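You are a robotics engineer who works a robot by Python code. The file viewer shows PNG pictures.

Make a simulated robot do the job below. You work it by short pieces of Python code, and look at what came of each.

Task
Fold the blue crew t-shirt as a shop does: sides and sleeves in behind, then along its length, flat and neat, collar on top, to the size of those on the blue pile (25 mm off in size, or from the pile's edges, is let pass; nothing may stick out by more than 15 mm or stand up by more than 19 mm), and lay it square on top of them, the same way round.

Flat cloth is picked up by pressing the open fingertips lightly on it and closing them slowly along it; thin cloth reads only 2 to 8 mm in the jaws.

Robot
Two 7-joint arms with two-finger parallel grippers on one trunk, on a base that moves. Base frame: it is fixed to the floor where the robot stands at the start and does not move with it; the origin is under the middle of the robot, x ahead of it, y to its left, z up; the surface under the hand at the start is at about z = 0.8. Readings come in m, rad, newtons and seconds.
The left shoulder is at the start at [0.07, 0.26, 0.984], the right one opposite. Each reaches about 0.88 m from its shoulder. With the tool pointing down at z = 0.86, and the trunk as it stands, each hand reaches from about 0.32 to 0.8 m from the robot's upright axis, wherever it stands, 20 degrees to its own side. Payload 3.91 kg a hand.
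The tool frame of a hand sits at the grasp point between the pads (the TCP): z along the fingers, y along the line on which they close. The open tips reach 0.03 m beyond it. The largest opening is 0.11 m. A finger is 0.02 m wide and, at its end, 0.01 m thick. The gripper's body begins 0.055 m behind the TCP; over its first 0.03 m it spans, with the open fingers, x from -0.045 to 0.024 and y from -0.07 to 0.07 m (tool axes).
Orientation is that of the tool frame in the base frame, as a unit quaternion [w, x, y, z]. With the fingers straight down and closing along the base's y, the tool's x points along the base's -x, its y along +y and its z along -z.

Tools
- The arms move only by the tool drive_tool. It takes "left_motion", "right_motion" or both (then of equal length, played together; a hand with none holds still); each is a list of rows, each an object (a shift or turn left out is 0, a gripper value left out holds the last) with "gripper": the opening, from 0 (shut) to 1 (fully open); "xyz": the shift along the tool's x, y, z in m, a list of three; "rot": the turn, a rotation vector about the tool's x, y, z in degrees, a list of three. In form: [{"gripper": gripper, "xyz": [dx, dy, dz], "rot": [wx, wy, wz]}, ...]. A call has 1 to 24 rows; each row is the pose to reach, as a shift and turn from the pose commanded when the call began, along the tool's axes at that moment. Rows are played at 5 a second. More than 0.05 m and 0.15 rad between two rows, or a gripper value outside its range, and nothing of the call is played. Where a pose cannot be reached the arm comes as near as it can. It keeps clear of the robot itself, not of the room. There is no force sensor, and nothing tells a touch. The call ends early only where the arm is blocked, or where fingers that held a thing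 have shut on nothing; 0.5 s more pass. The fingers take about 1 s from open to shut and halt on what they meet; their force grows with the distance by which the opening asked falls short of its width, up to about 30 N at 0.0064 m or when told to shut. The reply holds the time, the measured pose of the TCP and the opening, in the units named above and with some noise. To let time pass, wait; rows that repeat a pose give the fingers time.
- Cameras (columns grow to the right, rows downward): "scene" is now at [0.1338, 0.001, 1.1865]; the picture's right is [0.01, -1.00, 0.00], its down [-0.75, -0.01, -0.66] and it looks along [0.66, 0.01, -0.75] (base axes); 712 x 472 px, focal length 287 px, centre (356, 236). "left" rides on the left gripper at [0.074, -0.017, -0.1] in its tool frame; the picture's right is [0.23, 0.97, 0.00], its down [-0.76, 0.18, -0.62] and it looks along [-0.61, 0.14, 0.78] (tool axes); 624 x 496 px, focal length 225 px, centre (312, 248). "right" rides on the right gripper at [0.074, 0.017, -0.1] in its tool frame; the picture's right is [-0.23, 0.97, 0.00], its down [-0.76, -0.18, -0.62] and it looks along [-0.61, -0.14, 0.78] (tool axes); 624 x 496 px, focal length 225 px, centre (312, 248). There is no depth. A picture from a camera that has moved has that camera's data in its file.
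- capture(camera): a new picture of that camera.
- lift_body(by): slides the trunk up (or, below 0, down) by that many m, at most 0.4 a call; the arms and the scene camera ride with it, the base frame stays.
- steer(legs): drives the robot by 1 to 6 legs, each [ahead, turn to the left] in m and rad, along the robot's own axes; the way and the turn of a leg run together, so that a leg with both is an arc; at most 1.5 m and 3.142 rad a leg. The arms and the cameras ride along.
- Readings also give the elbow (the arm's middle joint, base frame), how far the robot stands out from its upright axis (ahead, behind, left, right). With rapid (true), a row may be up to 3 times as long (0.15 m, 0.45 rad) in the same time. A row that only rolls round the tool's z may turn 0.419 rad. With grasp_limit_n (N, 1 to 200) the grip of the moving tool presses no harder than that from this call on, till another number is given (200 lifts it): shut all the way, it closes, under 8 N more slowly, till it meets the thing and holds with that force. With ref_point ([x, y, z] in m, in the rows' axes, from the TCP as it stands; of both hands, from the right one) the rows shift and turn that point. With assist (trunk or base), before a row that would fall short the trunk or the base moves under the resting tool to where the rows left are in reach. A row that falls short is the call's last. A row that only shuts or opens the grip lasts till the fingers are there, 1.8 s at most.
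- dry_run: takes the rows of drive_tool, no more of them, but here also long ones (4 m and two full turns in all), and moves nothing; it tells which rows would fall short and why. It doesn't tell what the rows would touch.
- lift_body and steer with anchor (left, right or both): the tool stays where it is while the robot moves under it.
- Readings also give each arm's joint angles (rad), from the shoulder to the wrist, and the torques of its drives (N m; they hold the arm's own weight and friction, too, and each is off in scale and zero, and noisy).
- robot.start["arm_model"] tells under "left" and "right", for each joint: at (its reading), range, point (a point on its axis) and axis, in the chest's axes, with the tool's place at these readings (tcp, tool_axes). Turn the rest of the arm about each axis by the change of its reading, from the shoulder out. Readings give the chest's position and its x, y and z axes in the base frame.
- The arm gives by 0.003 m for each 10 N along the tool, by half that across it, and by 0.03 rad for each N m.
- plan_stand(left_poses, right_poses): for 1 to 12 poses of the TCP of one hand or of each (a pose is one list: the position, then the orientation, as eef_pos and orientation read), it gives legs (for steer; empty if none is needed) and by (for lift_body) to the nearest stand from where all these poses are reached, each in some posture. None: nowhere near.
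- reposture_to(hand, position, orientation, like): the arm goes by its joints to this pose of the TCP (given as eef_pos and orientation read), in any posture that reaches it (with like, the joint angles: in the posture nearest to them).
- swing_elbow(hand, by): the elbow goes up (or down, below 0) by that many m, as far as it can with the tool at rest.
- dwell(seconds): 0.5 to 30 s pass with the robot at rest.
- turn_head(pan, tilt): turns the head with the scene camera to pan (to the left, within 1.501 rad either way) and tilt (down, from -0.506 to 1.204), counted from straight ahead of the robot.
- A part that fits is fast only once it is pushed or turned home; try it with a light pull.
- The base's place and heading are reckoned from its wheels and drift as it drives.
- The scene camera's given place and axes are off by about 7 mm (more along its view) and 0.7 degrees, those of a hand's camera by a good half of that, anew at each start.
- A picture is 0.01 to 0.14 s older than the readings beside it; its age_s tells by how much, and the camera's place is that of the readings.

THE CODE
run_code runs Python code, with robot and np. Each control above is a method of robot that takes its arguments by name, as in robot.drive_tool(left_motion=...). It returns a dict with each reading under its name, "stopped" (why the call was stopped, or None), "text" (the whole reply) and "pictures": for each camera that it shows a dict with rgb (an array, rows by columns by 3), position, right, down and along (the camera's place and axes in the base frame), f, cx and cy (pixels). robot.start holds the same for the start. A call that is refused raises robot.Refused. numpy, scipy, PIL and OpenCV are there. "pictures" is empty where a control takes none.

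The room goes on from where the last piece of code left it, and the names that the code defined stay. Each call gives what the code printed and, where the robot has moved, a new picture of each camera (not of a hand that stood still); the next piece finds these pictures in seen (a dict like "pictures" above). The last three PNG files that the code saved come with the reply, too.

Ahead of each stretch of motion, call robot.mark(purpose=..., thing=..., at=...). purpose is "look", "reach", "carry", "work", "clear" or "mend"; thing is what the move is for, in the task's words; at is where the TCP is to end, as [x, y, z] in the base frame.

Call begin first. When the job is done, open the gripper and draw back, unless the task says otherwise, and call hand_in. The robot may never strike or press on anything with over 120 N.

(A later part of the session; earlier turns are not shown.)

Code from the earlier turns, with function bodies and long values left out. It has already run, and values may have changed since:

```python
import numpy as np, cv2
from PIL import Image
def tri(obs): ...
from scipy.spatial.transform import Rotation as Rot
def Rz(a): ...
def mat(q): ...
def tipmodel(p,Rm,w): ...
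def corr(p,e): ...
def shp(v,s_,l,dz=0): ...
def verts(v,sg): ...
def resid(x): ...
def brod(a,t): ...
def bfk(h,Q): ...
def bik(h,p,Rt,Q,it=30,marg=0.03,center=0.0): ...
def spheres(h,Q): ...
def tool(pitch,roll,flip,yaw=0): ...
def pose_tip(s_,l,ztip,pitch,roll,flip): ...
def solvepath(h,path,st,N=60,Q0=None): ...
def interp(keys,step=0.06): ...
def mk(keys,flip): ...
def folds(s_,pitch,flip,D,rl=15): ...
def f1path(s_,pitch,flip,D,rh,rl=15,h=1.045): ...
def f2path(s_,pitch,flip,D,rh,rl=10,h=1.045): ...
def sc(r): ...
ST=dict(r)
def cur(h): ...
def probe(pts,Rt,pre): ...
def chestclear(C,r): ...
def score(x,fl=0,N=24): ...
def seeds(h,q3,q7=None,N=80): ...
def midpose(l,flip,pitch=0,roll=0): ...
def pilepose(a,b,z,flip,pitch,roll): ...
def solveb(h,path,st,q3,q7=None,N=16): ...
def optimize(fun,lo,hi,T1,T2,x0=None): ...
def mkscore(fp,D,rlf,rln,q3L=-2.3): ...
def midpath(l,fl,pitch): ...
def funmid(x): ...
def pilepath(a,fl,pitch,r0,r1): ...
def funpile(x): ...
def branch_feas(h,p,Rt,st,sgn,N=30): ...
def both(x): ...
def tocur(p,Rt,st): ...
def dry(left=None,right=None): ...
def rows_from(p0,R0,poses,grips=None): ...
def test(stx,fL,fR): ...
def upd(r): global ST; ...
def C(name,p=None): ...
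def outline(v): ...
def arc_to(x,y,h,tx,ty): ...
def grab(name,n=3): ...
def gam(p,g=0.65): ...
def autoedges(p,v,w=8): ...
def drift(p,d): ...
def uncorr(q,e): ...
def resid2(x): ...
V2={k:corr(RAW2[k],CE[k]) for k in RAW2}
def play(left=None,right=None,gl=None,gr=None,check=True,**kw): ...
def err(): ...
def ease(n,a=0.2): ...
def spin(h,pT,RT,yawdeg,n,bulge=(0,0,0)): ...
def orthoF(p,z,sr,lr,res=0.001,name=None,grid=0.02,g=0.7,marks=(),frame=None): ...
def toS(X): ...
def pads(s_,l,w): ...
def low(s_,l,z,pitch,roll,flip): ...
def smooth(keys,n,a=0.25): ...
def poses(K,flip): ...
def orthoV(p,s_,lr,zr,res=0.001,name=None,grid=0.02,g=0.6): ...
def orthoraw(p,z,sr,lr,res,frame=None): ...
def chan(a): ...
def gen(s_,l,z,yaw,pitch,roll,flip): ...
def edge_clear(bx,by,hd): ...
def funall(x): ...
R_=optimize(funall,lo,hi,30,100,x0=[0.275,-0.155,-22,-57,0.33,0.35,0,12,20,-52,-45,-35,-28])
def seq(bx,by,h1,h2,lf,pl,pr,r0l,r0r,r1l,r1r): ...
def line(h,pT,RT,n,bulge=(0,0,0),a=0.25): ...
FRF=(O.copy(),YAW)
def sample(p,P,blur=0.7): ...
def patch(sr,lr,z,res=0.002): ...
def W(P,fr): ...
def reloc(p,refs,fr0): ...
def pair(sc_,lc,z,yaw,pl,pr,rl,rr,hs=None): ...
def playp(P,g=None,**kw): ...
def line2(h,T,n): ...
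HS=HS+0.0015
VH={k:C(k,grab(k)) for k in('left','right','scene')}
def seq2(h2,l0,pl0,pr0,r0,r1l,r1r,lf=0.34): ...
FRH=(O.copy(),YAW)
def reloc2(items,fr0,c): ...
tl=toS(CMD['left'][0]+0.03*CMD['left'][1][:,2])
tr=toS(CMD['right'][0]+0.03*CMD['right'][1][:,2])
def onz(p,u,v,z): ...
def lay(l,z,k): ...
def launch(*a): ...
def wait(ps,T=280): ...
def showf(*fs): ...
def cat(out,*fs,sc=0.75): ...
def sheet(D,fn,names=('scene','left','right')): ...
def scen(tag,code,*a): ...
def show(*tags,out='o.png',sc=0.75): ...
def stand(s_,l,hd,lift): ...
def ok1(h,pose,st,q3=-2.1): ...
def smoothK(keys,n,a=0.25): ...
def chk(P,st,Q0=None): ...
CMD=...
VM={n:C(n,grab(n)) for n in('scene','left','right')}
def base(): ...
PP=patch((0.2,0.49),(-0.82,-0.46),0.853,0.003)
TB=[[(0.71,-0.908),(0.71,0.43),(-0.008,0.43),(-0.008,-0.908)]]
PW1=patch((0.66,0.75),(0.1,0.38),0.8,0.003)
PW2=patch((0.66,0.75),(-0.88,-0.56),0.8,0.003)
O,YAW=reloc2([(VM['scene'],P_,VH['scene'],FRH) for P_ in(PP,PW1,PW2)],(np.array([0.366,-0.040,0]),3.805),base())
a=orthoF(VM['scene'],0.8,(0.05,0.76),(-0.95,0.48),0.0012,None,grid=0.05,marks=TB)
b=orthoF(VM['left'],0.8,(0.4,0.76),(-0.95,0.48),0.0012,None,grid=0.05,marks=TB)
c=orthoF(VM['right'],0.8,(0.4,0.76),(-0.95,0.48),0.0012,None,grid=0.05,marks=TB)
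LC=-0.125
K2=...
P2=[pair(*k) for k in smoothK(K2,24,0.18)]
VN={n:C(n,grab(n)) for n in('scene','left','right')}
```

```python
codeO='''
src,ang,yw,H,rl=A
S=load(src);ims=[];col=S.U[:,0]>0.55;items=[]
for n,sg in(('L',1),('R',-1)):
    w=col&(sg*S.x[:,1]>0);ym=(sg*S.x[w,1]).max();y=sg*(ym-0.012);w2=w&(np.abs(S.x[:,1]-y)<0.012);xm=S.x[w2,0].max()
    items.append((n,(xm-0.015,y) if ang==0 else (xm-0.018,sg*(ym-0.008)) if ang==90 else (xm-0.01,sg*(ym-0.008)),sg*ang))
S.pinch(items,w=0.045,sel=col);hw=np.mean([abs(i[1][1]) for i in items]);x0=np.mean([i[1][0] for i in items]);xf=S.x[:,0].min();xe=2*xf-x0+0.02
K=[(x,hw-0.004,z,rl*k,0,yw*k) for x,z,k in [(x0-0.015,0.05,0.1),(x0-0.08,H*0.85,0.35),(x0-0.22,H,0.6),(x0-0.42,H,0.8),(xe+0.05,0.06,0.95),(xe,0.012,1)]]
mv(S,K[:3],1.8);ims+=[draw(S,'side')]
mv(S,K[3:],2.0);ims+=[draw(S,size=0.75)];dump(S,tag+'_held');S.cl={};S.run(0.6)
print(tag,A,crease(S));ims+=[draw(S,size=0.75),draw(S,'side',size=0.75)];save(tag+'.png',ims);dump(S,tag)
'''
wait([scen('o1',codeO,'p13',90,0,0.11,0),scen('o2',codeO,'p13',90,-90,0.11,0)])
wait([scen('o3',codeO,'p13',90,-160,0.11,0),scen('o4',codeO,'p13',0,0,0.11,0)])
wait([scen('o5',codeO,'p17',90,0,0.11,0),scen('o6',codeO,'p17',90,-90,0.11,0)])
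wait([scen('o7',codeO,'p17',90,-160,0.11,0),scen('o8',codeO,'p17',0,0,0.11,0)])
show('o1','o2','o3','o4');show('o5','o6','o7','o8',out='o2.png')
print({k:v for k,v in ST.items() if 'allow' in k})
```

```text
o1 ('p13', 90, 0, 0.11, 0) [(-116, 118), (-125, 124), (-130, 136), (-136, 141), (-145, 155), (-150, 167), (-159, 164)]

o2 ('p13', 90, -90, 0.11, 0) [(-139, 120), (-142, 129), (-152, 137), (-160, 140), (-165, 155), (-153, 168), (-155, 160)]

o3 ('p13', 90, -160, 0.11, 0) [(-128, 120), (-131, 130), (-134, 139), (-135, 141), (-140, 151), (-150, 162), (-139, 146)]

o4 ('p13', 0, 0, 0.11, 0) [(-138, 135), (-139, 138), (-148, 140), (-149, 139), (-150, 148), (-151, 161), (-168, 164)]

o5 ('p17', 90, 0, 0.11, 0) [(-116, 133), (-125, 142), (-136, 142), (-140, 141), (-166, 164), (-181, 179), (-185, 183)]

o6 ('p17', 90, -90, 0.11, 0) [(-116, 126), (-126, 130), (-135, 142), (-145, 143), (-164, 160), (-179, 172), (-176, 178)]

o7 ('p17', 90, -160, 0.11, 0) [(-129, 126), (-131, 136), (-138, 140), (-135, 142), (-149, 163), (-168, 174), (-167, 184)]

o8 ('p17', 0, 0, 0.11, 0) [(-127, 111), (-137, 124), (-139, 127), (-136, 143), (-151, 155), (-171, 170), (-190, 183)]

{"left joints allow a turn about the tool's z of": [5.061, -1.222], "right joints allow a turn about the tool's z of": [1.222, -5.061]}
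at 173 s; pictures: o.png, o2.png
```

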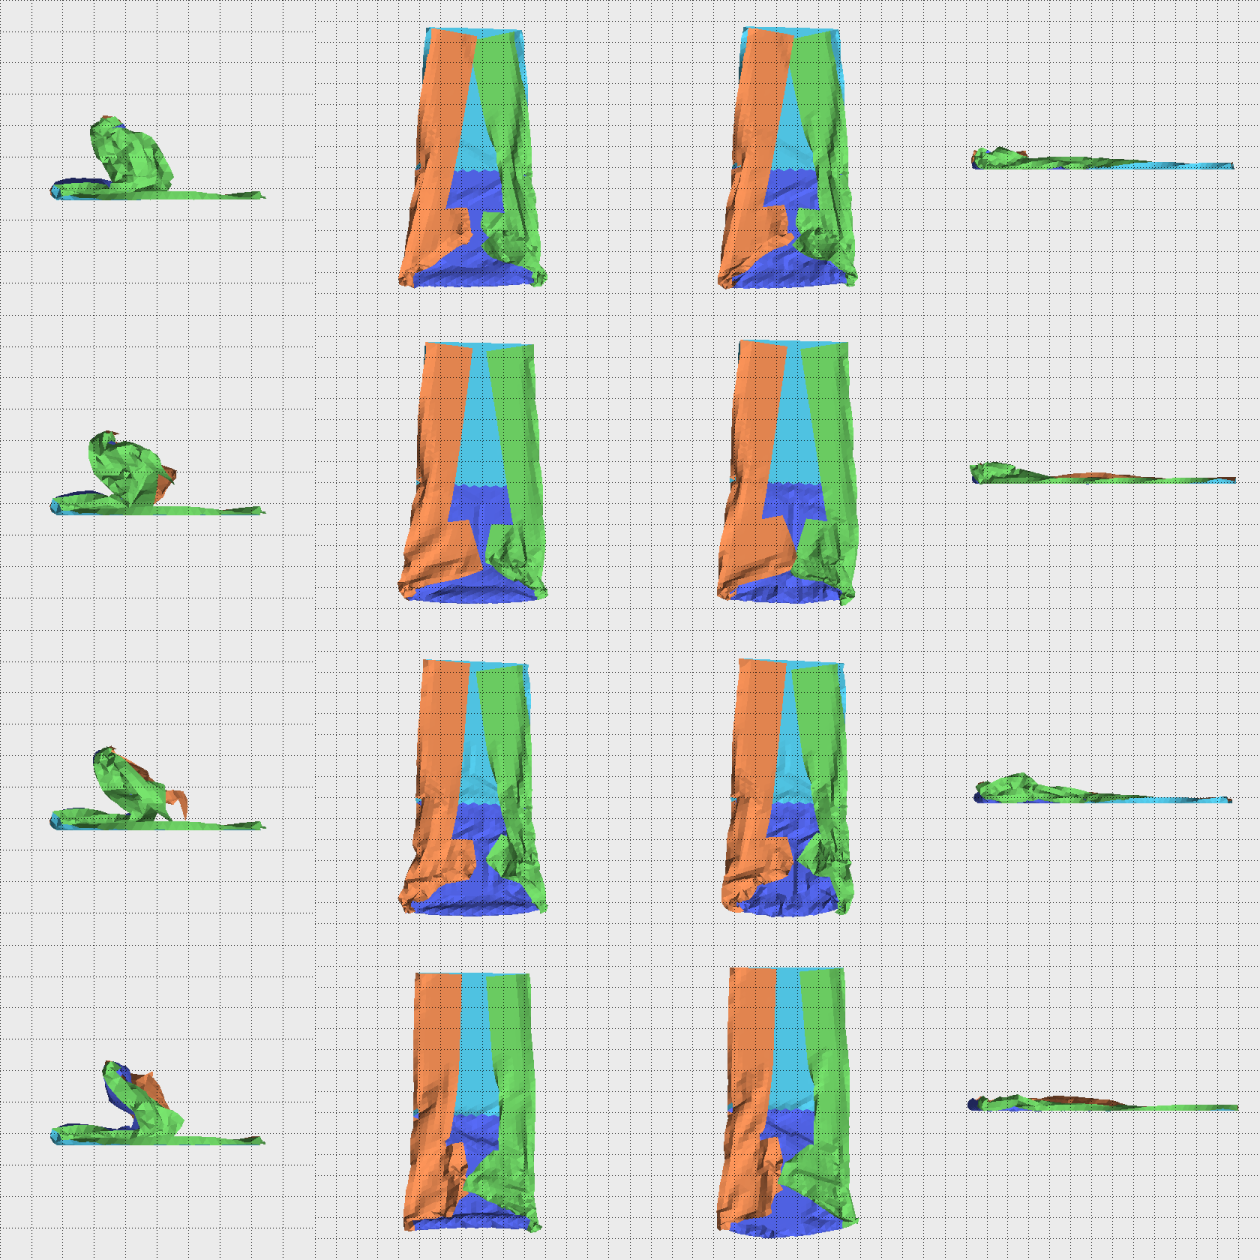

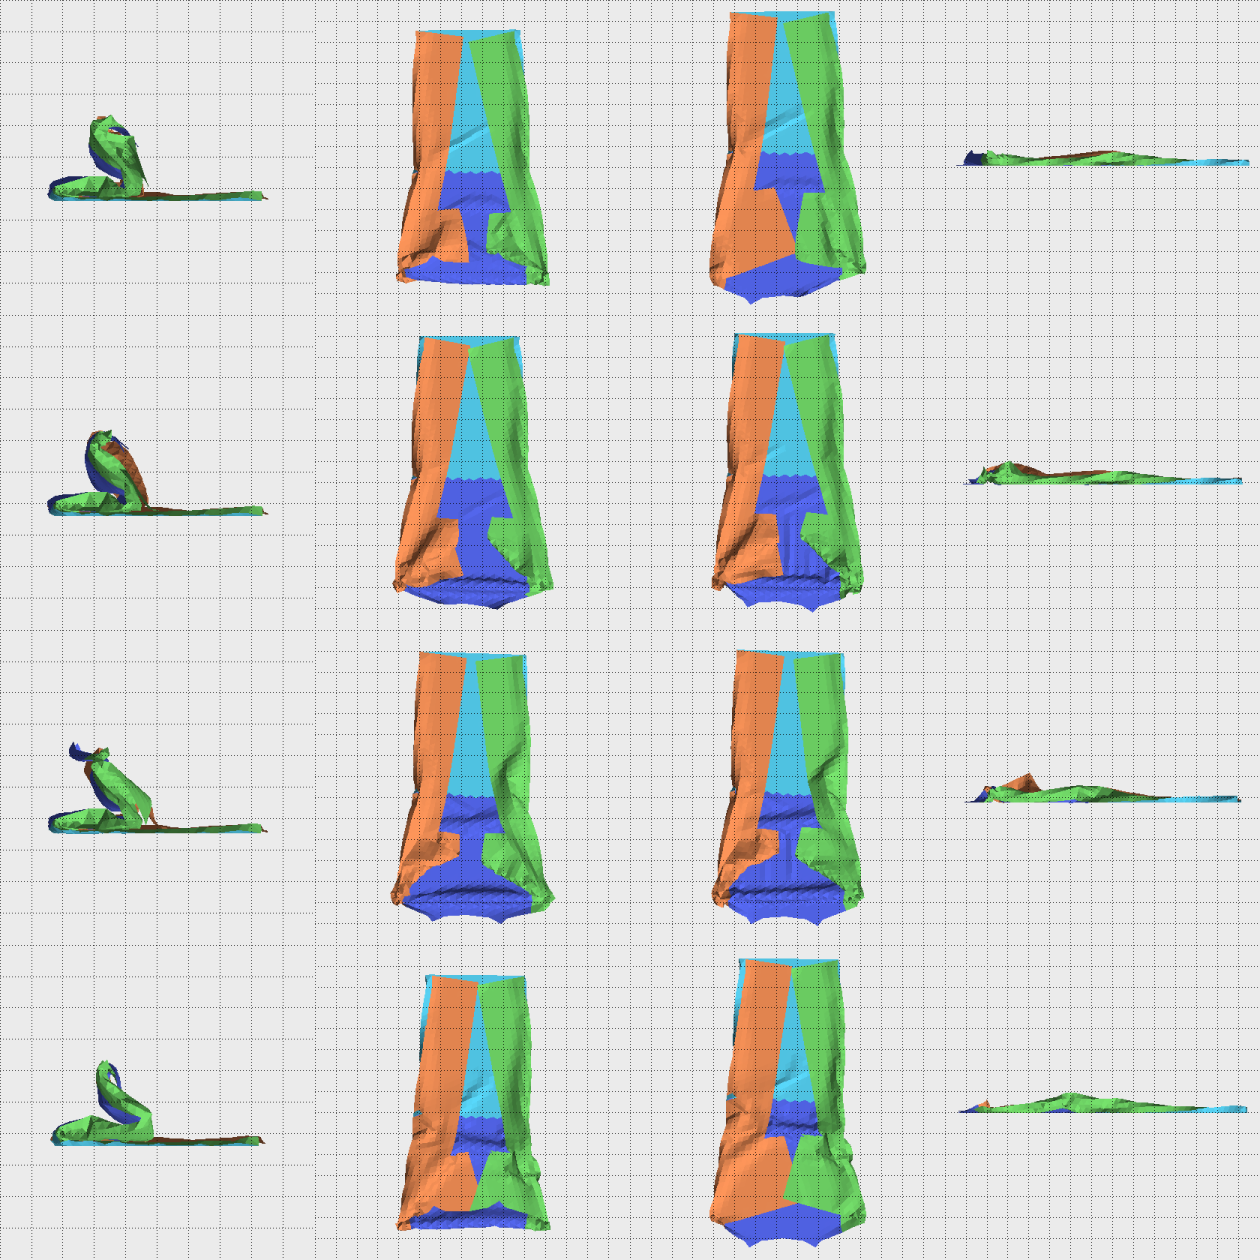

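```python
def hand(h,s_,l,z,turn=0,lean=0,roll=0):
    return gen(s_,l,z,90+turn,-lean,roll,1) if h=='left' else gen(s_,l,z,90-turn,lean,roll,0)
def two(KL,KR,n,a=0.25):
    K=smooth([tuple(x)+tuple(y) for x,y in zip(KL,KR)],n,a);m=len(KL[0])
    return [(hand('left',*k[:m]),hand('right',*k[m:])) for k in K]
def mystand():
    b=ST['robot x, y, heading'];return (b[0],b[1],np.degrees(b[2]),ST['chest position'][2]-0.9842)
KL=[(0.362,LC+HS,0.824,0,0,-25),(0.36,LC+HS,0.87,3,1,-22),(0.46,0.02,0.93,30,10,-12),(0.60,0.04,0.88,58,22,0),(0.61,0.04,0.803,60,22,0)]
KR=[(0.362,LC-HS,0.824,0,0,-25),(0.36,LC-HS,0.87,3,1,-22),(0.47,-0.29,0.93,30,10,-12),(0.615,-0.322,0.88,58,22,0),(0.625,-0.322,0.803,60,22,0)]
qa=chk(two(KL,KR,16),mystand())
KL=[(0.61,0.04,0.803,60,22,0),(0.595,0.04,0.85,50,18,-3),(0.53,0.04,0.90,25,8,-12),(0.37,0.04,0.915,-10,0,-18)]
KR=[(k[0]+0.015,-0.322,*k[2:]) for k in KL]
qb=chk(two(KL,KR,14),mystand(),qa)
KL=[(0.125,0.04,0.915,-10,0,-18),(0.07,0.04,0.87,-35,0,-12),(0.035,0.04,0.815,-50,0,-8)];KR=[(k[0]-0.015,-0.322,*k[2:]) for k in KL]
qc=chk(two(KL,KR,8),stand(-0.31,-0.11,0,0.341),qb)
def zoom(p,box,k,g=0.55):
    x0,y0,x1,y1=box;return cv2.resize(gam(p,g)['rgb'][y0:y1,x0:x1],None,fx=k,fy=k,interpolation=cv2.INTER_CUBIC)
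Image.fromarray(np.vstack([zoom(VN['left'],(290,120,570,260),4.5),zoom(VN['right'],(30,90,330,230),4.2)[:,:1260]])).save('o.png')
Image.fromarray(zoom(VN['scene'],(270,195,420,310),8)).save('o2.png')
```

```text
left {'sc': np.float64(0.52), 'marg': np.float64(0.26), 'jump': np.float64(0.14), 'cl': np.float64(0.075), 'zl': np.float64(0.96)} [ 1.24  0.27 -1.87  0.97 -0.69 -0.13  1.75]
right {'sc': np.float64(0.53), 'marg': np.float64(0.28), 'jump': np.float64(0.16), 'cl': np.float64(0.085), 'zl': np.float64(0.96)} [ 1.23  0.35 -1.86  0.91 -0.67 -0.04  1.64]
left {'sc': np.float64(0.56), 'marg': np.float64(0.34), 'jump': np.float64(0.14), 'cl': np.float64(0.093), 'zl': np.float64(0.97)} [ 1.58  0.32 -2.15  2.18 -1.09 -0.62  1.61]
right {'sc': np.float64(0.56), 'marg': np.float64(0.34), 'jump': np.float64(0.15), 'cl': np.float64(0.103), 'zl': np.float64(0.97)} [ 1.55  0.57 -2.1   2.18 -1.05 -0.62  1.33]
left {'sc': np.float64(0.55), 'marg': np.float64(0.31), 'jump': np.float64(0.17), 'cl': np.float64(0.109), 'zl': np.float64(0.98)} [ 1.25  0.42 -2.09  2.09 -0.99 -0.66  0.67]
right {'sc': np.float64(0.47), 'marg': np.float64(0.23), 'jump': np.float64(0.18), 'cl': np.float64(0.131), 'zl': np.float64(0.98)} [ 1.2   0.64 -2.05  2.16 -0.96 -0.7   0.48]
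at 173 s; pictures: o.png, o2.png
```

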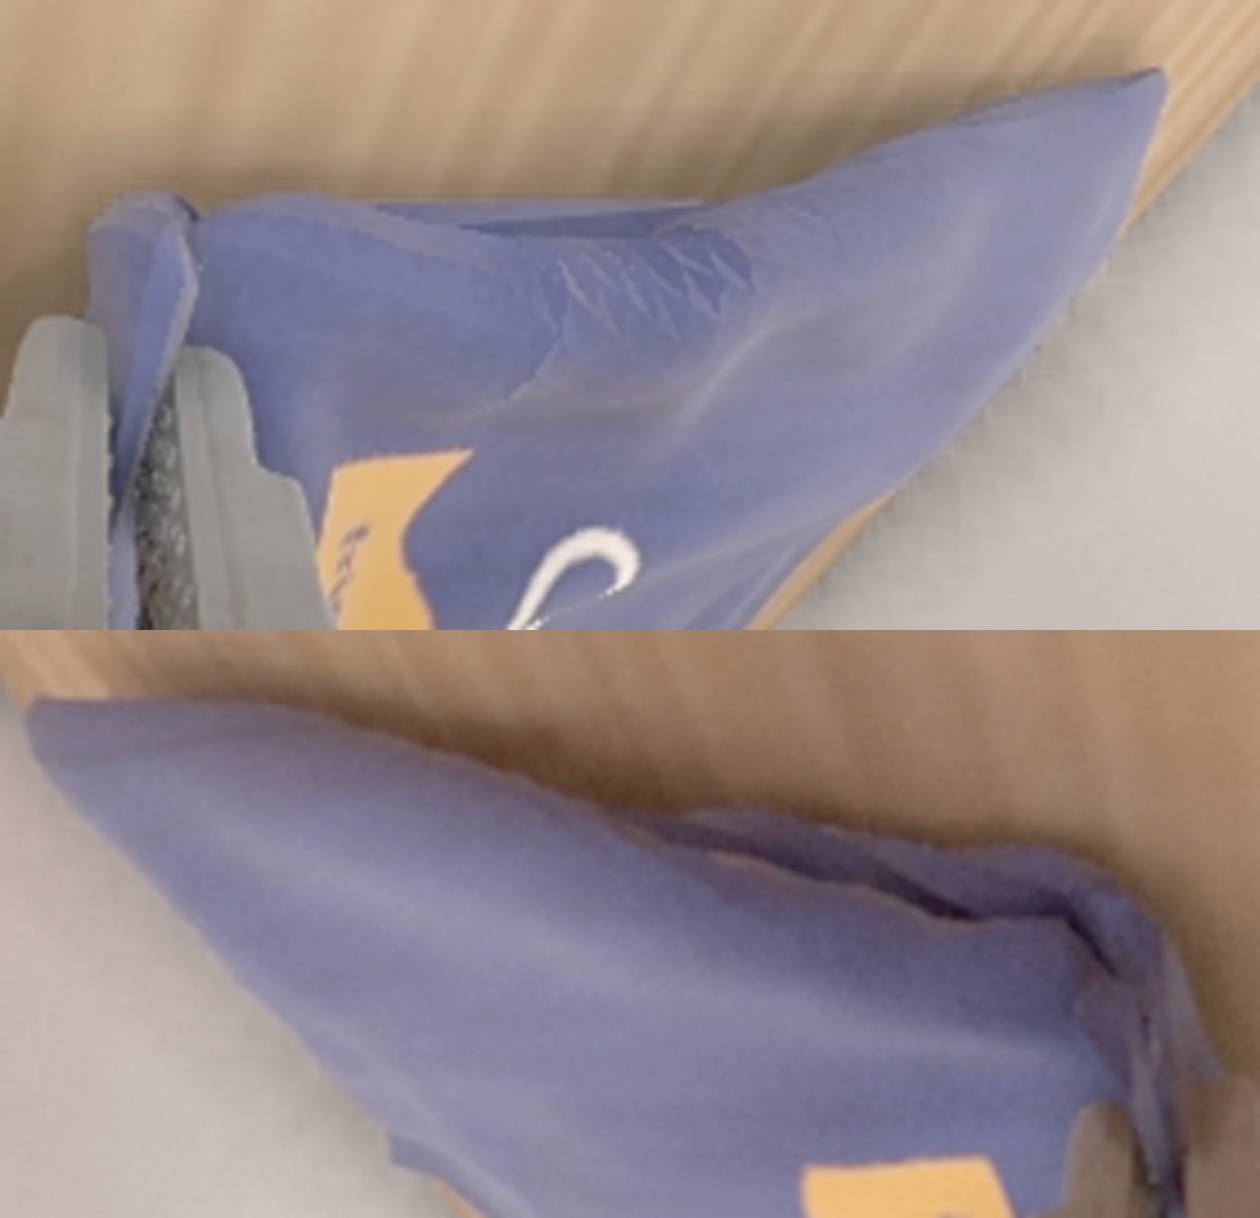

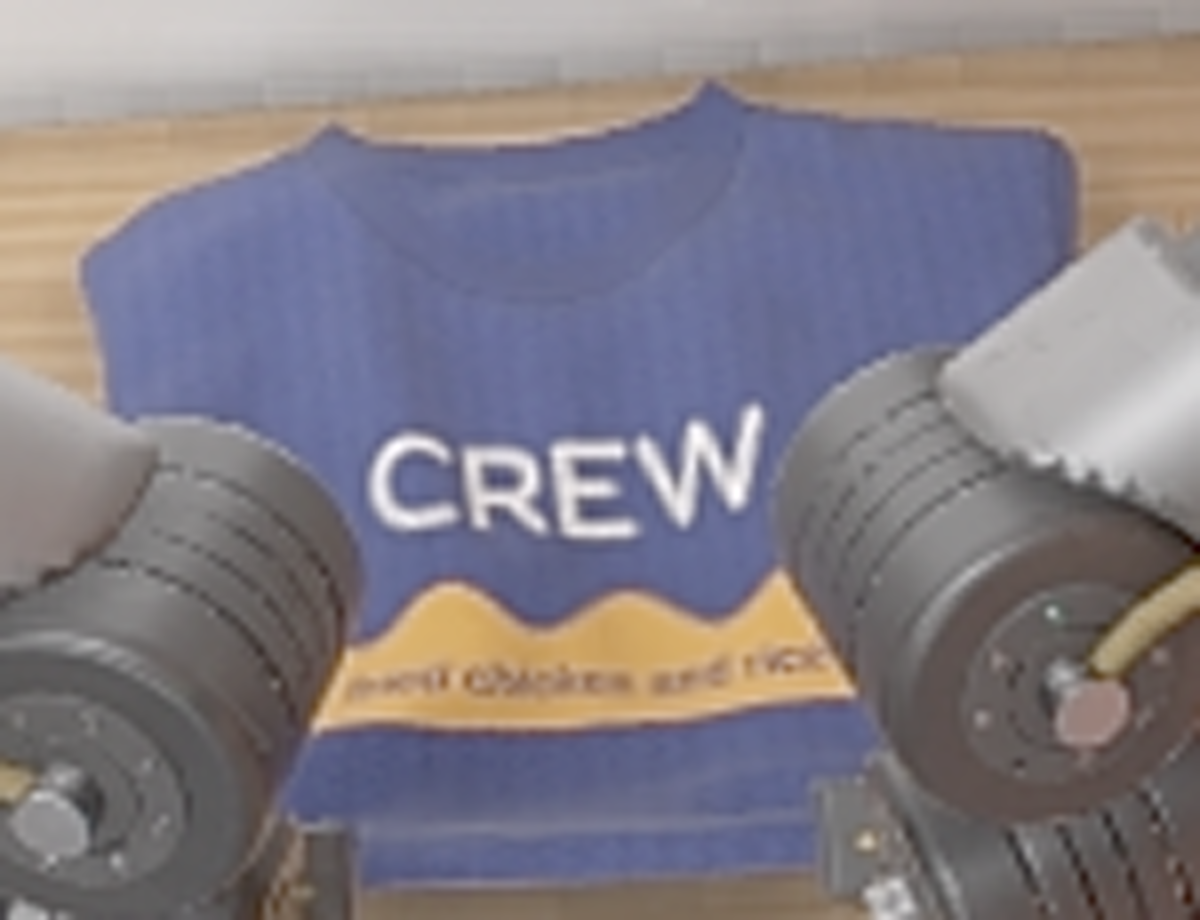

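```python
KL=[(0.362,LC+HS,0.824,0,0,-25),(0.357,LC+HS,0.845,0,0,-24),(0.37,LC+HS+0.005,0.89,5,2,-20),(0.46,0.03,0.915,20,8,-12),(0.56,0.05,0.895,35,14,-5)]
KR=[(0.362,LC-HS,0.824,0,0,-25),(0.357,LC-HS,0.845,0,0,-24),(0.37,LC-HS-0.006,0.89,5,2,-20),(0.465,-0.30,0.915,20,8,-12),(0.57,-0.33,0.895,35,14,-5)]
P=[(hand('left',*KL[0]),hand('right',*KR[0]))]*2+two(KL,KR,14,0.3)
g=[0.18,0.34]+[0.42]*14
robot.mark(purpose='mend',thing='blue crew t-shirt',at=[float(v) for v in P[-1][0][0]])
r=playp(P,g);HL,HR=KL[-1],KR[-1];err()
VO={n:C(n,grab(n)) for n in('scene','left','right')}
a=orthoF(VO['left'],0.81,(0.44,0.72),(-0.1,0.12),0.0004,None,grid=0.02,g=0.55);b=orthoF(VO['right'],0.81,(0.44,0.72),(-0.4,-0.18),0.0004,None,grid=0.02,g=0.55)
Image.fromarray(np.hstack([a,b])).save('o.png')
```

```text
left err mm [-3.   0.4  2.1] deg [ 0.1 -0.3 -0.3] w 0.0461 q [1.477, 0.389, -1.943, 1.386, -0.911, -0.113, 1.59] tau [23.51, -0.15, 7.94, -1.16, 0.58, -0.27, 0.03]
right err mm [-3.6 -0.6  2.1] deg [-0.1 -0.  -0.1] w 0.0464 q [1.473, 0.48, -1.939, 1.354, -0.901, -0.068, 1.482] tau [18.41, 0.36, 10.37, 0.11, 0.35, -0.06, 0.03]
at 177 s; pictures: scene, right, left, o.png
```

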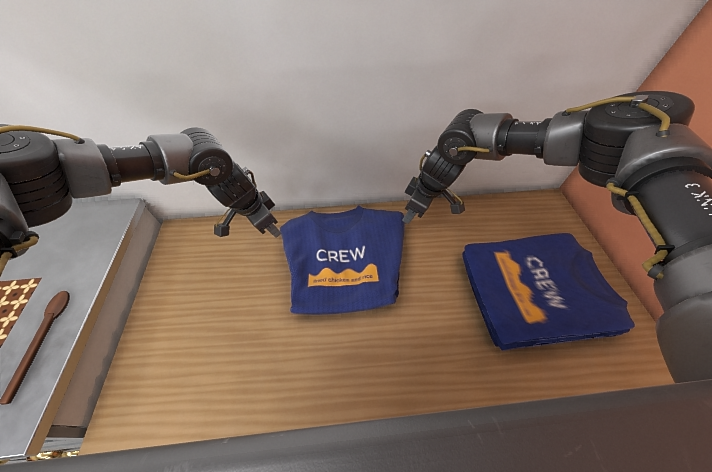

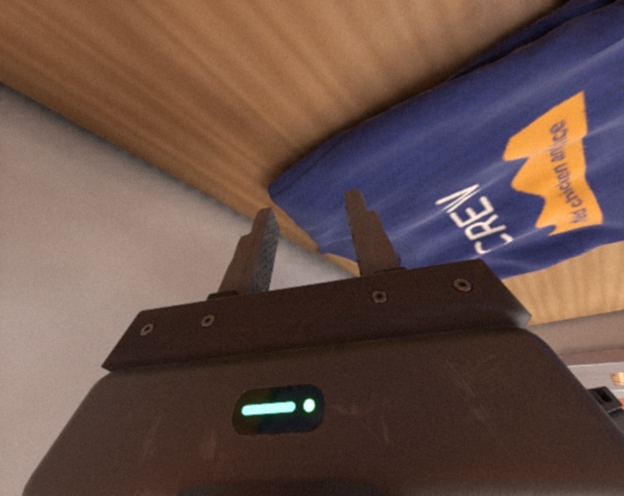

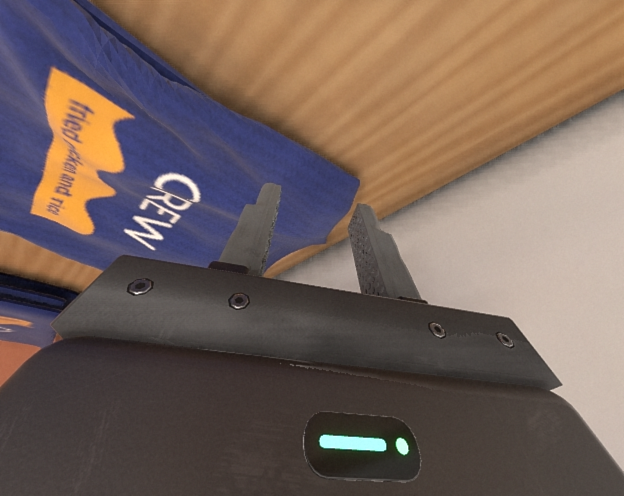

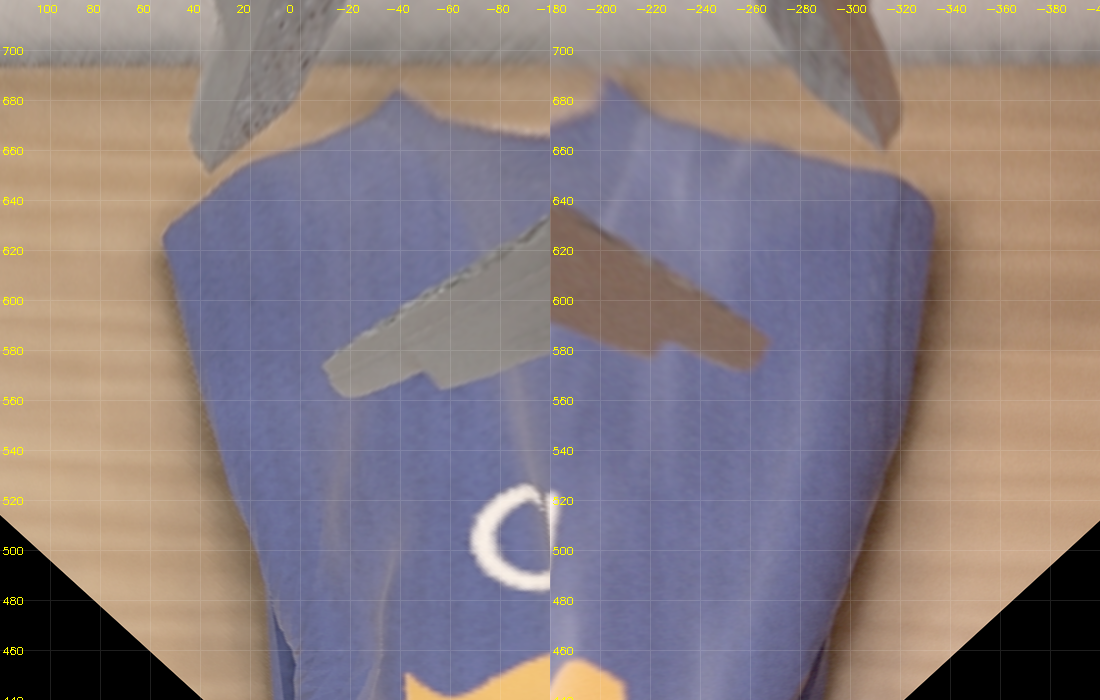

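```python
a=orthoF(VO['left'],0.806,(0.32,0.72),(-0.12,0.12),0.0005,None,grid=0.02,g=0.5);b=orthoF(VO['right'],0.806,(0.32,0.72),(-0.38,-0.14),0.0005,None,grid=0.02,g=0.5)
Image.fromarray(np.hstack([a,b])).save('o.png')
orthoF(VO['scene'],0.812,(0.30,0.72),(-0.40,0.14),0.0006,'o2.png',grid=0.02,g=0.55)
for nm,obs in(('Lcorner',[(VO['left'],360,181),(VN['left'],548,136)]),('Rcorner',[(VO['right'],268,190),(VN['right'],37,109)])):
    X,e=tri(obs);print(nm,toS(X),e)
```

```text
Lcorner [0.63  0.053 0.805] [array([-0.2,  0.3]), array([ 0.1, -0.4])]
Rcorner [ 0.63  -0.335  0.822] [array([-0.1, -0.2]), array([0.1, 0.3])]
at 177 s; pictures: o.png, o2.png
```

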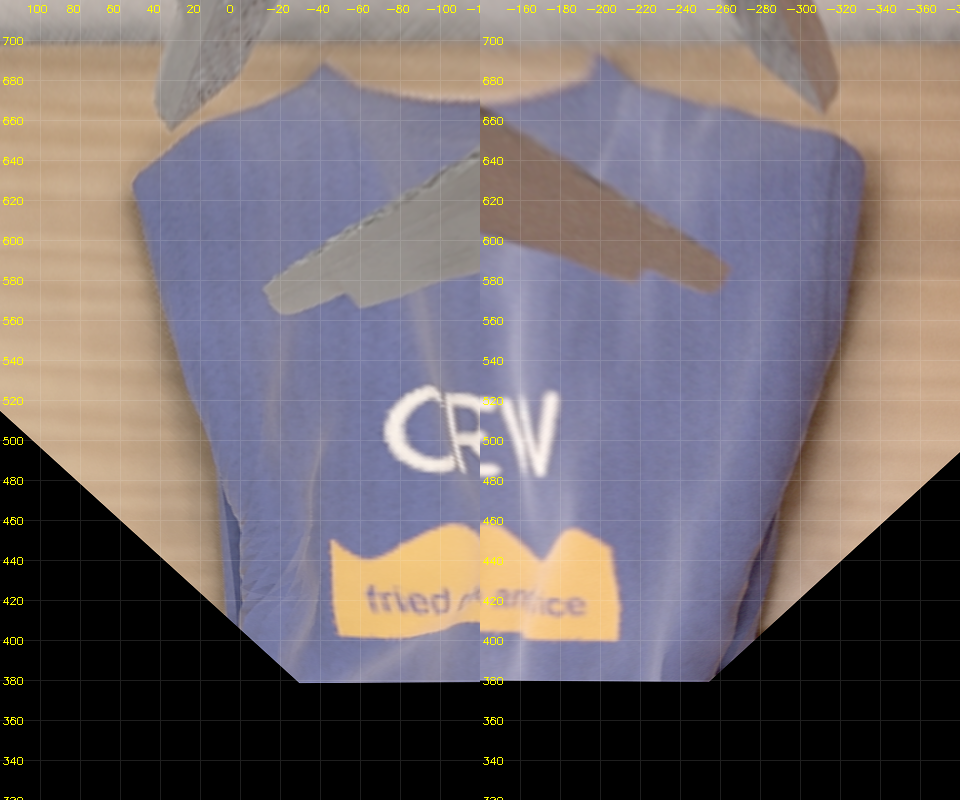

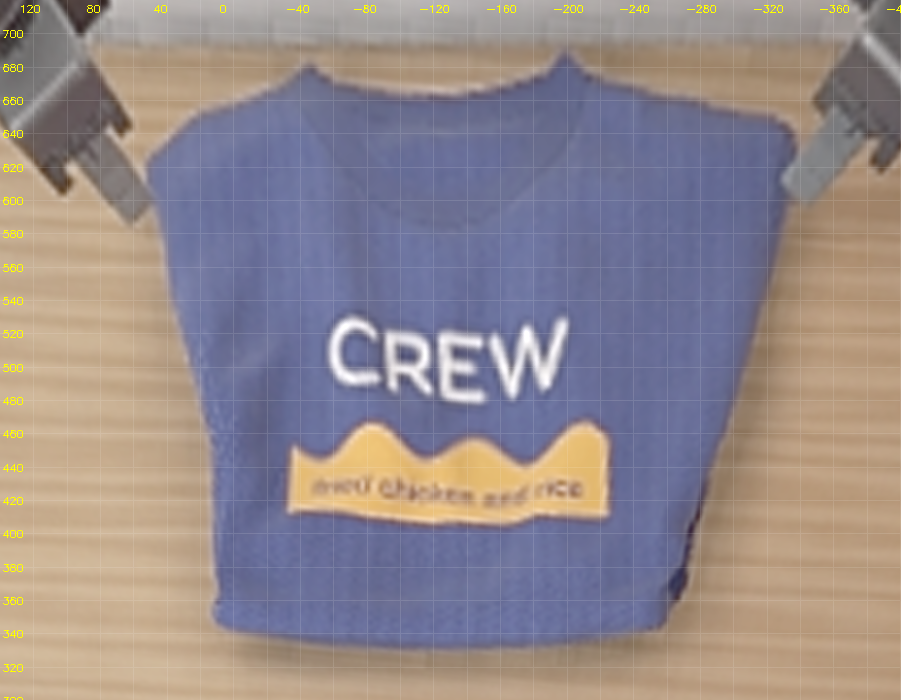

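```python
def sync(n=8):
    R_=[robot.capture(camera='scene') for _ in range(n)];upd(R_[-1])
    out={}
    for h in('left','right'):
        out[h]=(np.mean([r[h+'_eef_pos'] for r in R_],0),Rot.from_matrix([mat(r[h+'_orientation']) for r in R_]).mean().as_matrix())
    return out
def tipS(pose):return toS(pose[0]+0.03*pose[1][:,2])
def fing(h,X,w,turn,lean,roll,out):
    "pose with one finger's inner face at X (s,l,z); the other lies towards 'out' (s,l)"
    p,Rt=hand(h,*X,turn,lean,roll);n=Rt[:,1]*np.sign(Rt[:,1]@(Rz(YAW)@np.array([*out,0])));return p+n*w/2,Rt
CMD=sync()
GL=dict(X=(0.616,0.029,0.8033),turn=66,lean=22,roll=4,out=(0,1));GR=dict(X=(0.618,-0.314,0.8045),turn=66,lean=22,roll=5,out=(0,-1))
def gp(h,G,w,dz=0):return fing(h,np.add(G['X'],[0,0,dz]),w,G['turn'],G['lean'],G['roll'],G['out'])
W0=0.040
tl,tr=gp('left',GL,W0,0.028),gp('right',GR,W0,0.028)
for h,t_ in(('left',tl),('right',tr)):print(h,tipS(t_),[toS(t_[0]+0.03*t_[1][:,2]+k*W0/2*t_[1][:,1]) for k in(-1,1)])
L_,R_=line('left',*tl,8,(0,0,0.008)),line('right',*tr,8,(0,0,0.008))
robot.mark(purpose='mend',thing='blue crew t-shirt',at=[float(v) for v in gp('left',GL,W0)[0]])
r=play(L_,R_,[W0/0.11]*8,[W0/0.11]*8);err()
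VP={n:C(n,grab(n)) for n in('left','right')}
def fmarks(h,pose,w):
    p,Rt=pose;out=[]
    for k in(-1,1):out.append([toS(p+0.03*Rt[:,2]+a*Rt[:,0]+k*b*Rt[:,1])[:2] for a,b in((-.01,w/2),(.01,w/2),(.01,w/2+.01),(-.01,w/2+.01))])
    return out
a=orthoF(VP['left'],0.806,(0.54,0.70),(-0.05,0.11),0.0003,None,grid=0.02,g=0.55,marks=fmarks('left',tl,W0));b=orthoF(VP['right'],0.815,(0.54,0.70),(-0.39,-0.23),0.0003,None,grid=0.02,g=0.55,marks=fmarks('right',tr,W0))
Image.fromarray(np.hstack([a,b])).save('o.png')
```

```text
Traceback (most recent call last):
  File "code105", line 11, in <module>
    CMD=sync()
  File "code105", line 5, in sync
    out[h]=(np.mean([r[h+'_eef_pos'] for r in R_],0),Rot.from_matrix([mat(r[h+'_orientation']) for r in R_]).mean().as_matrix())
                     ~^^^^^^^^^^^^^^
KeyError: 'left_eef_pos'
at 177 s; pictures: none, as the robot has not moved
```

```python
r=robot.capture(camera='scene');print(list(r))
ST=dict(ST);print([k for k in ST][:8])
def tipS(pose):return toS(pose[0]+0.03*pose[1][:,2])
def fing(h,X,w,turn,lean,roll,out):
    p,Rt=hand(h,*X,turn,lean,roll);n=Rt[:,1]*np.sign(Rt[:,1]@(Rz(YAW)@np.array([*out,0])));return p+n*w/2,Rt
if 'left_eef_pos' not in ST:
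    print('need readings')
```

```text
['stopped', 'text', 'taken', 'pictures']
['stopped', 'text', 'taken']
need readings
at 177 s; pictures: none, as the robot has not moved
```

```python
CT={}
for h in('left','right'):
    p0,R0=np.array(robot.start[h+'_eef_pos']),mat(robot.start[h+'_orientation']);c=robot.start['pictures'][h]
    CT[h]=(R0.T@(np.array(c['position'])-p0),R0.T@np.array([c['right'],c['down'],c['along']]).T)
def sync(n=4):
    out={}
    for h in CT:
        c=grab(h,n);Rt=Rot.from_matrix(np.array([c['right'],c['down'],c['along']]).T@CT[h][1].T).as_matrix();out[h]=(c['position']-Rt@CT[h][0],Rt)
    return out
Sy=sync()
for h in Sy:print(h,np.round((Sy[h][0]-CMD[h][0])*1e3,1),np.round(Rot.from_matrix(Sy[h][1]@CMD[h][1].T).as_rotvec(degrees=True),2))
assert all(np.linalg.norm(Sy[h][0]-CMD[h][0])<0.008 for h in Sy)
CMD=Sy
GL=dict(X=(0.616,0.029,0.8033),turn=66,lean=22,roll=4,out=(0,1));GR=dict(X=(0.618,-0.314,0.8045),turn=66,lean=22,roll=5,out=(0,-1))
def gp(h,G,w,dz=0):return fing(h,np.add(G['X'],[0,0,dz]),w,G['turn'],G['lean'],G['roll'],G['out'])
W0=0.040
tl,tr=gp('left',GL,W0,0.028),gp('right',GR,W0,0.028)
for h,t_ in(('left',tl),('right',tr)):print(h,tipS(t_),[toS(t_[0]+0.03*t_[1][:,2]+k*W0/2*t_[1][:,1]) for k in(-1,1)])
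L_,R_=line('left',*tl,8,(0,0,0.008)),line('right',*tr,8,(0,0,0.008))
robot.mark(purpose='mend',thing='blue crew t-shirt',at=[float(v) for v in gp('left',GL,W0)[0]])
r=play(L_,R_,[W0/0.11]*8,[W0/0.11]*8);err()
VP={n:C(n,grab(n)) for n in('left','right')}
def fmarks(h,pose,w):
    p,Rt=pose;out=[]
    for k in(-1,1):out.append([toS(p+0.03*Rt[:,2]+a*Rt[:,0]+k*b*Rt[:,1])[:2] for a,b in((-.01,w/2),(.01,w/2),(.01,w/2+.01),(-.01,w/2+.01))])
    return out
a=orthoF(VP['left'],0.806,(0.54,0.70),(-0.05,0.11),0.0003,None,grid=0.02,g=0.55,marks=fmarks('left',tl,W0));b=orthoF(VP['right'],0.815,(0.54,0.70),(-0.39,-0.23),0.0003,None,grid=0.02,g=0.55,marks=fmarks('right',tr,W0))
Image.fromarray(np.hstack([a,b])).save('o.png')
```

```text
left [-3.4  0.3  2.2] [ 0.05 -0.32 -0.25]
right [-4.  -0.3  2. ] [-0.14  0.04 -0.04]
left [0.624 0.047 0.834] [array([0.616, 0.029, 0.835]), array([0.632, 0.065, 0.832])]
right [ 0.626 -0.332  0.835] [array([ 0.634, -0.35 ,  0.833]), array([ 0.618, -0.314,  0.836])]
left err mm [-0.2  0.1  0.2] deg [0.2 0.1 0.3] w 0.04 q [1.265, 0.302, -1.801, 0.97, -0.757, -0.101, 1.829] tau [23.78, 0.87, 6.1, -1.15, 0.71, -0.02, -0.25]
right err mm [-0.1 -0.3  0.5] deg [-0.2 -0.   0. ] w 0.0403 q [1.274, 0.403, -1.82, 0.974, -0.724, -0.016, 1.758] tau [19.76, 1.65, 8.27, 0.53, 0.72, 0.01, 0.02]
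at 180 s; pictures: scene, right, left, o.png
```

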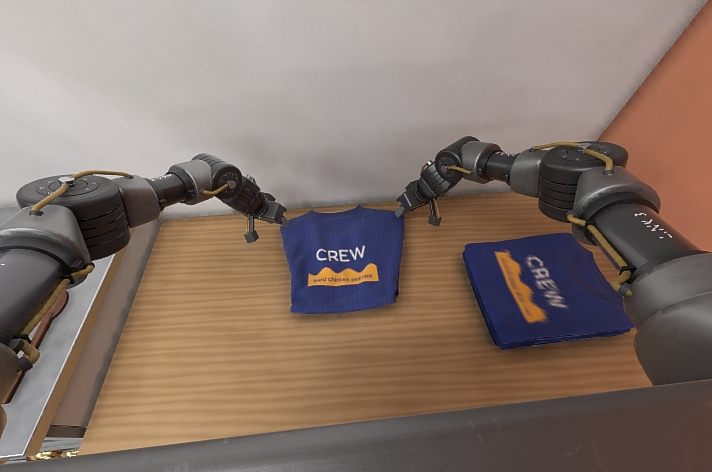

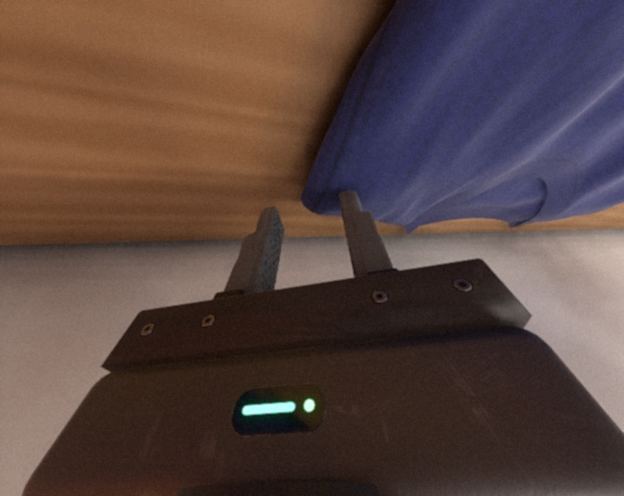

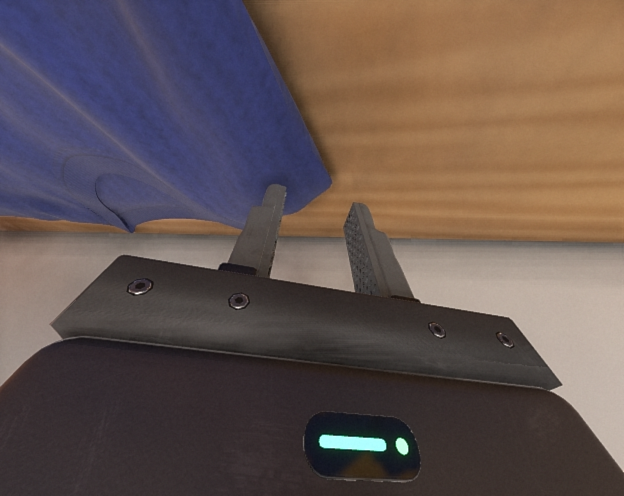

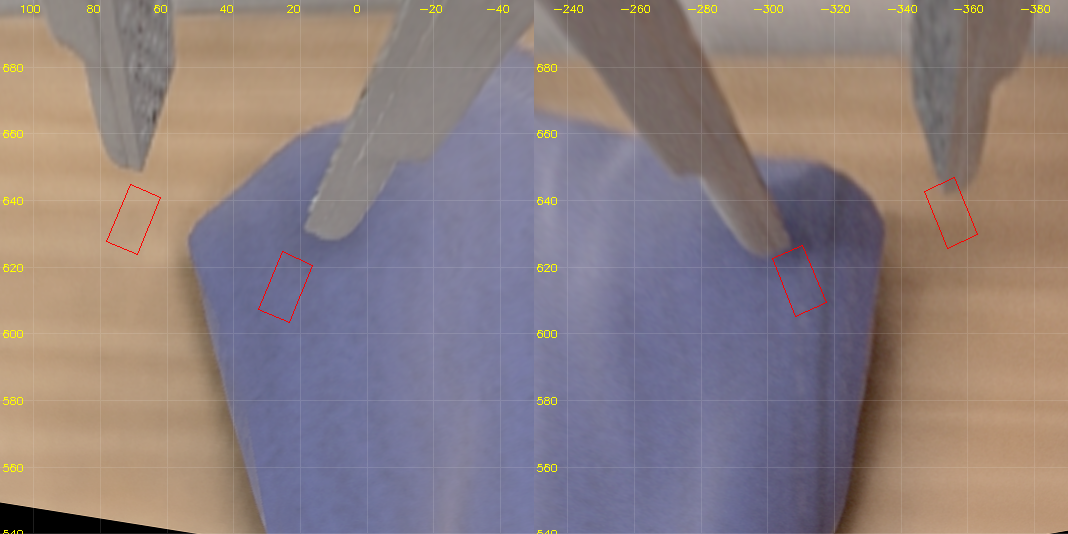

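```python
seqw=[(W0,0.016),(W0,0.006),(W0,0.001),(W0,0),(0.035,0),(0.030,0),(0.025,0),(0.020,0),(0.015,0),(0.010,0)]
L_=[gp('left',GL,w,dz) for w,dz in seqw]+[gp('left',GL,0.008)];R_=[gp('right',GR,w,dz) for w,dz in seqw]+[gp('right',GR,0.008)]
g=[w/0.11 for w,_ in seqw[:-1]]+[0.05,0]
r=play(L_,R_,g,g);err()
VQ={n:C(n,grab(n)) for n in('left','right')}
Image.fromarray(np.hstack([zoom(VQ['left'],(220,100,400,280),3.6),zoom(VQ['right'],(220,100,400,280),3.6)])).save('o.png')
```

```text
left err mm [0.3 1.5 0.9] deg [-0.2 -0.2  0.4] w 0.0035 q [1.223, 0.258, -1.834, 0.913, -0.696, -0.091, 1.829] tau [22.78, -0.69, 5.89, -2.27, 0.48, 0.19, -0.15]
right err mm [-0.  -0.4  1.5] deg [ 0.2 -0.1  0.1] w 0.0049 q [1.218, 0.365, -1.812, 0.923, -0.686, -0.026, 1.737] tau [17.87, 0.38, 7.29, 0.5, 0.57, 0.24, -0.03]
at 182 s; pictures: scene, right, left, o.png
```

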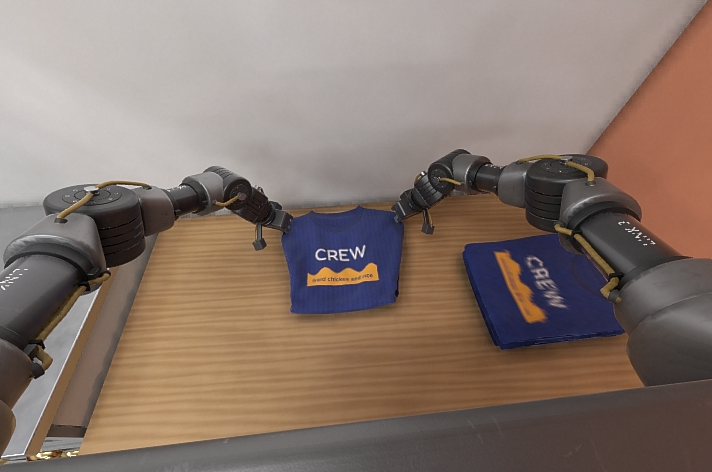

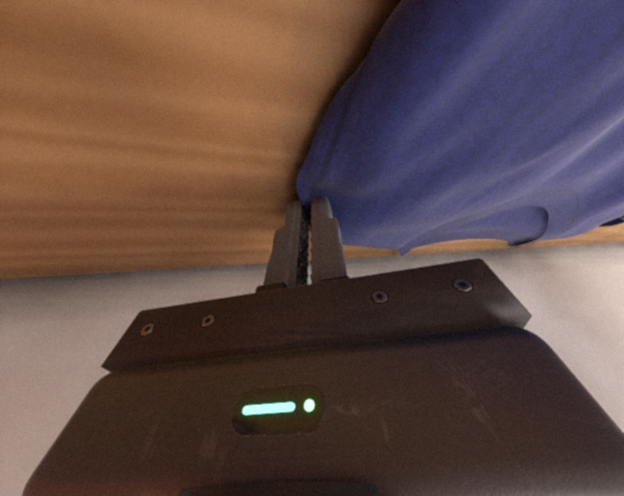

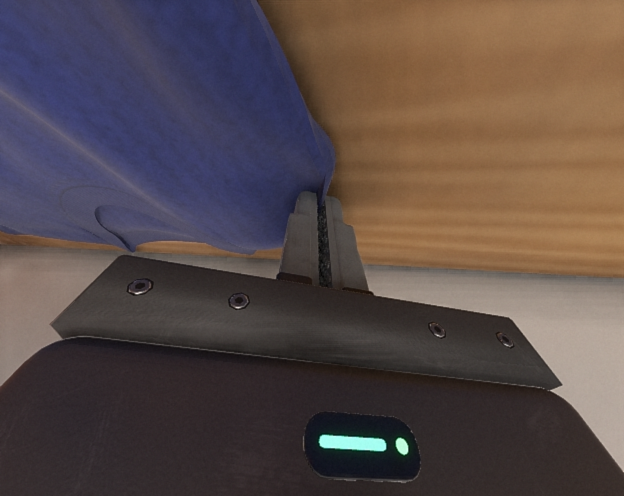

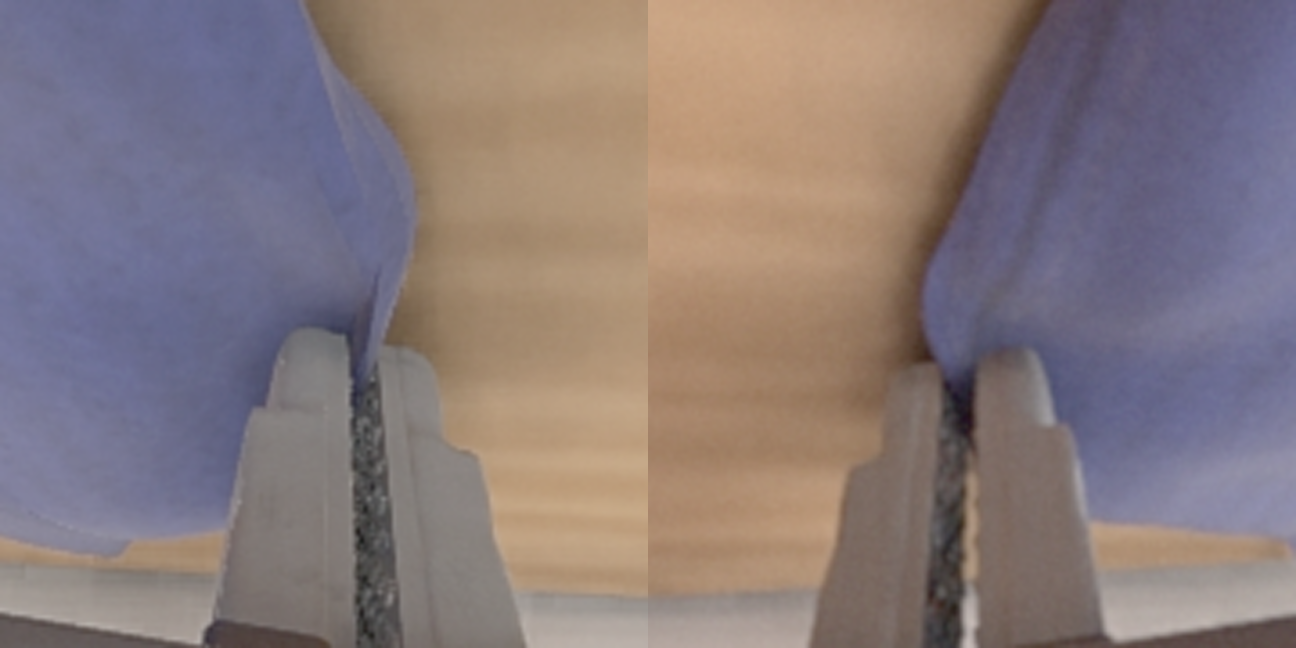

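```python
tL,tR=tipS(CMD['left']),tipS(CMD['right']);print(tL,tR)
KL=[(tL[0],tL[1],0.8035,66,22,4),(0.612,0.033,0.83,62,20,2),(0.59,0.033,0.868,48,16,-3),(0.54,0.033,0.90,28,9,-10)]
KR=[(tR[0],tR[1],0.8045,66,22,5),(0.613,-0.317,0.83,62,20,2),(0.59,-0.316,0.868,48,16,-3),(0.54,-0.316,0.90,28,9,-10)]
P=two(KL,KR,12,0.3)
robot.mark(purpose='mend',thing='blue crew t-shirt',at=[float(v) for v in P[-1][0][0]])
r=playp(P);HL,HR=KL[-1],KR[-1];err()
```

```text
[0.618 0.033 0.807] [ 0.62  -0.318  0.808]
left err mm [ 0.2 -0.4  0.2] deg [0.1 0.2 0.3] w 0.0035 q [1.504, 0.311, -1.97, 1.443, -1.002, -0.192, 1.607] tau [24.1, 0.23, 6.63, -2.68, 0.13, -0.29, -0.15]
right err mm [0.1 0.3 0.7] deg [ 0.2  0.  -0. ] w 0.0032 q [1.52, 0.44, -1.998, 1.496, -0.953, -0.18, 1.52] tau [18.69, -0.11, 9.71, -0.32, 0.07, 0.02, 0.06]
at 186 s; pictures: scene, right, left
```

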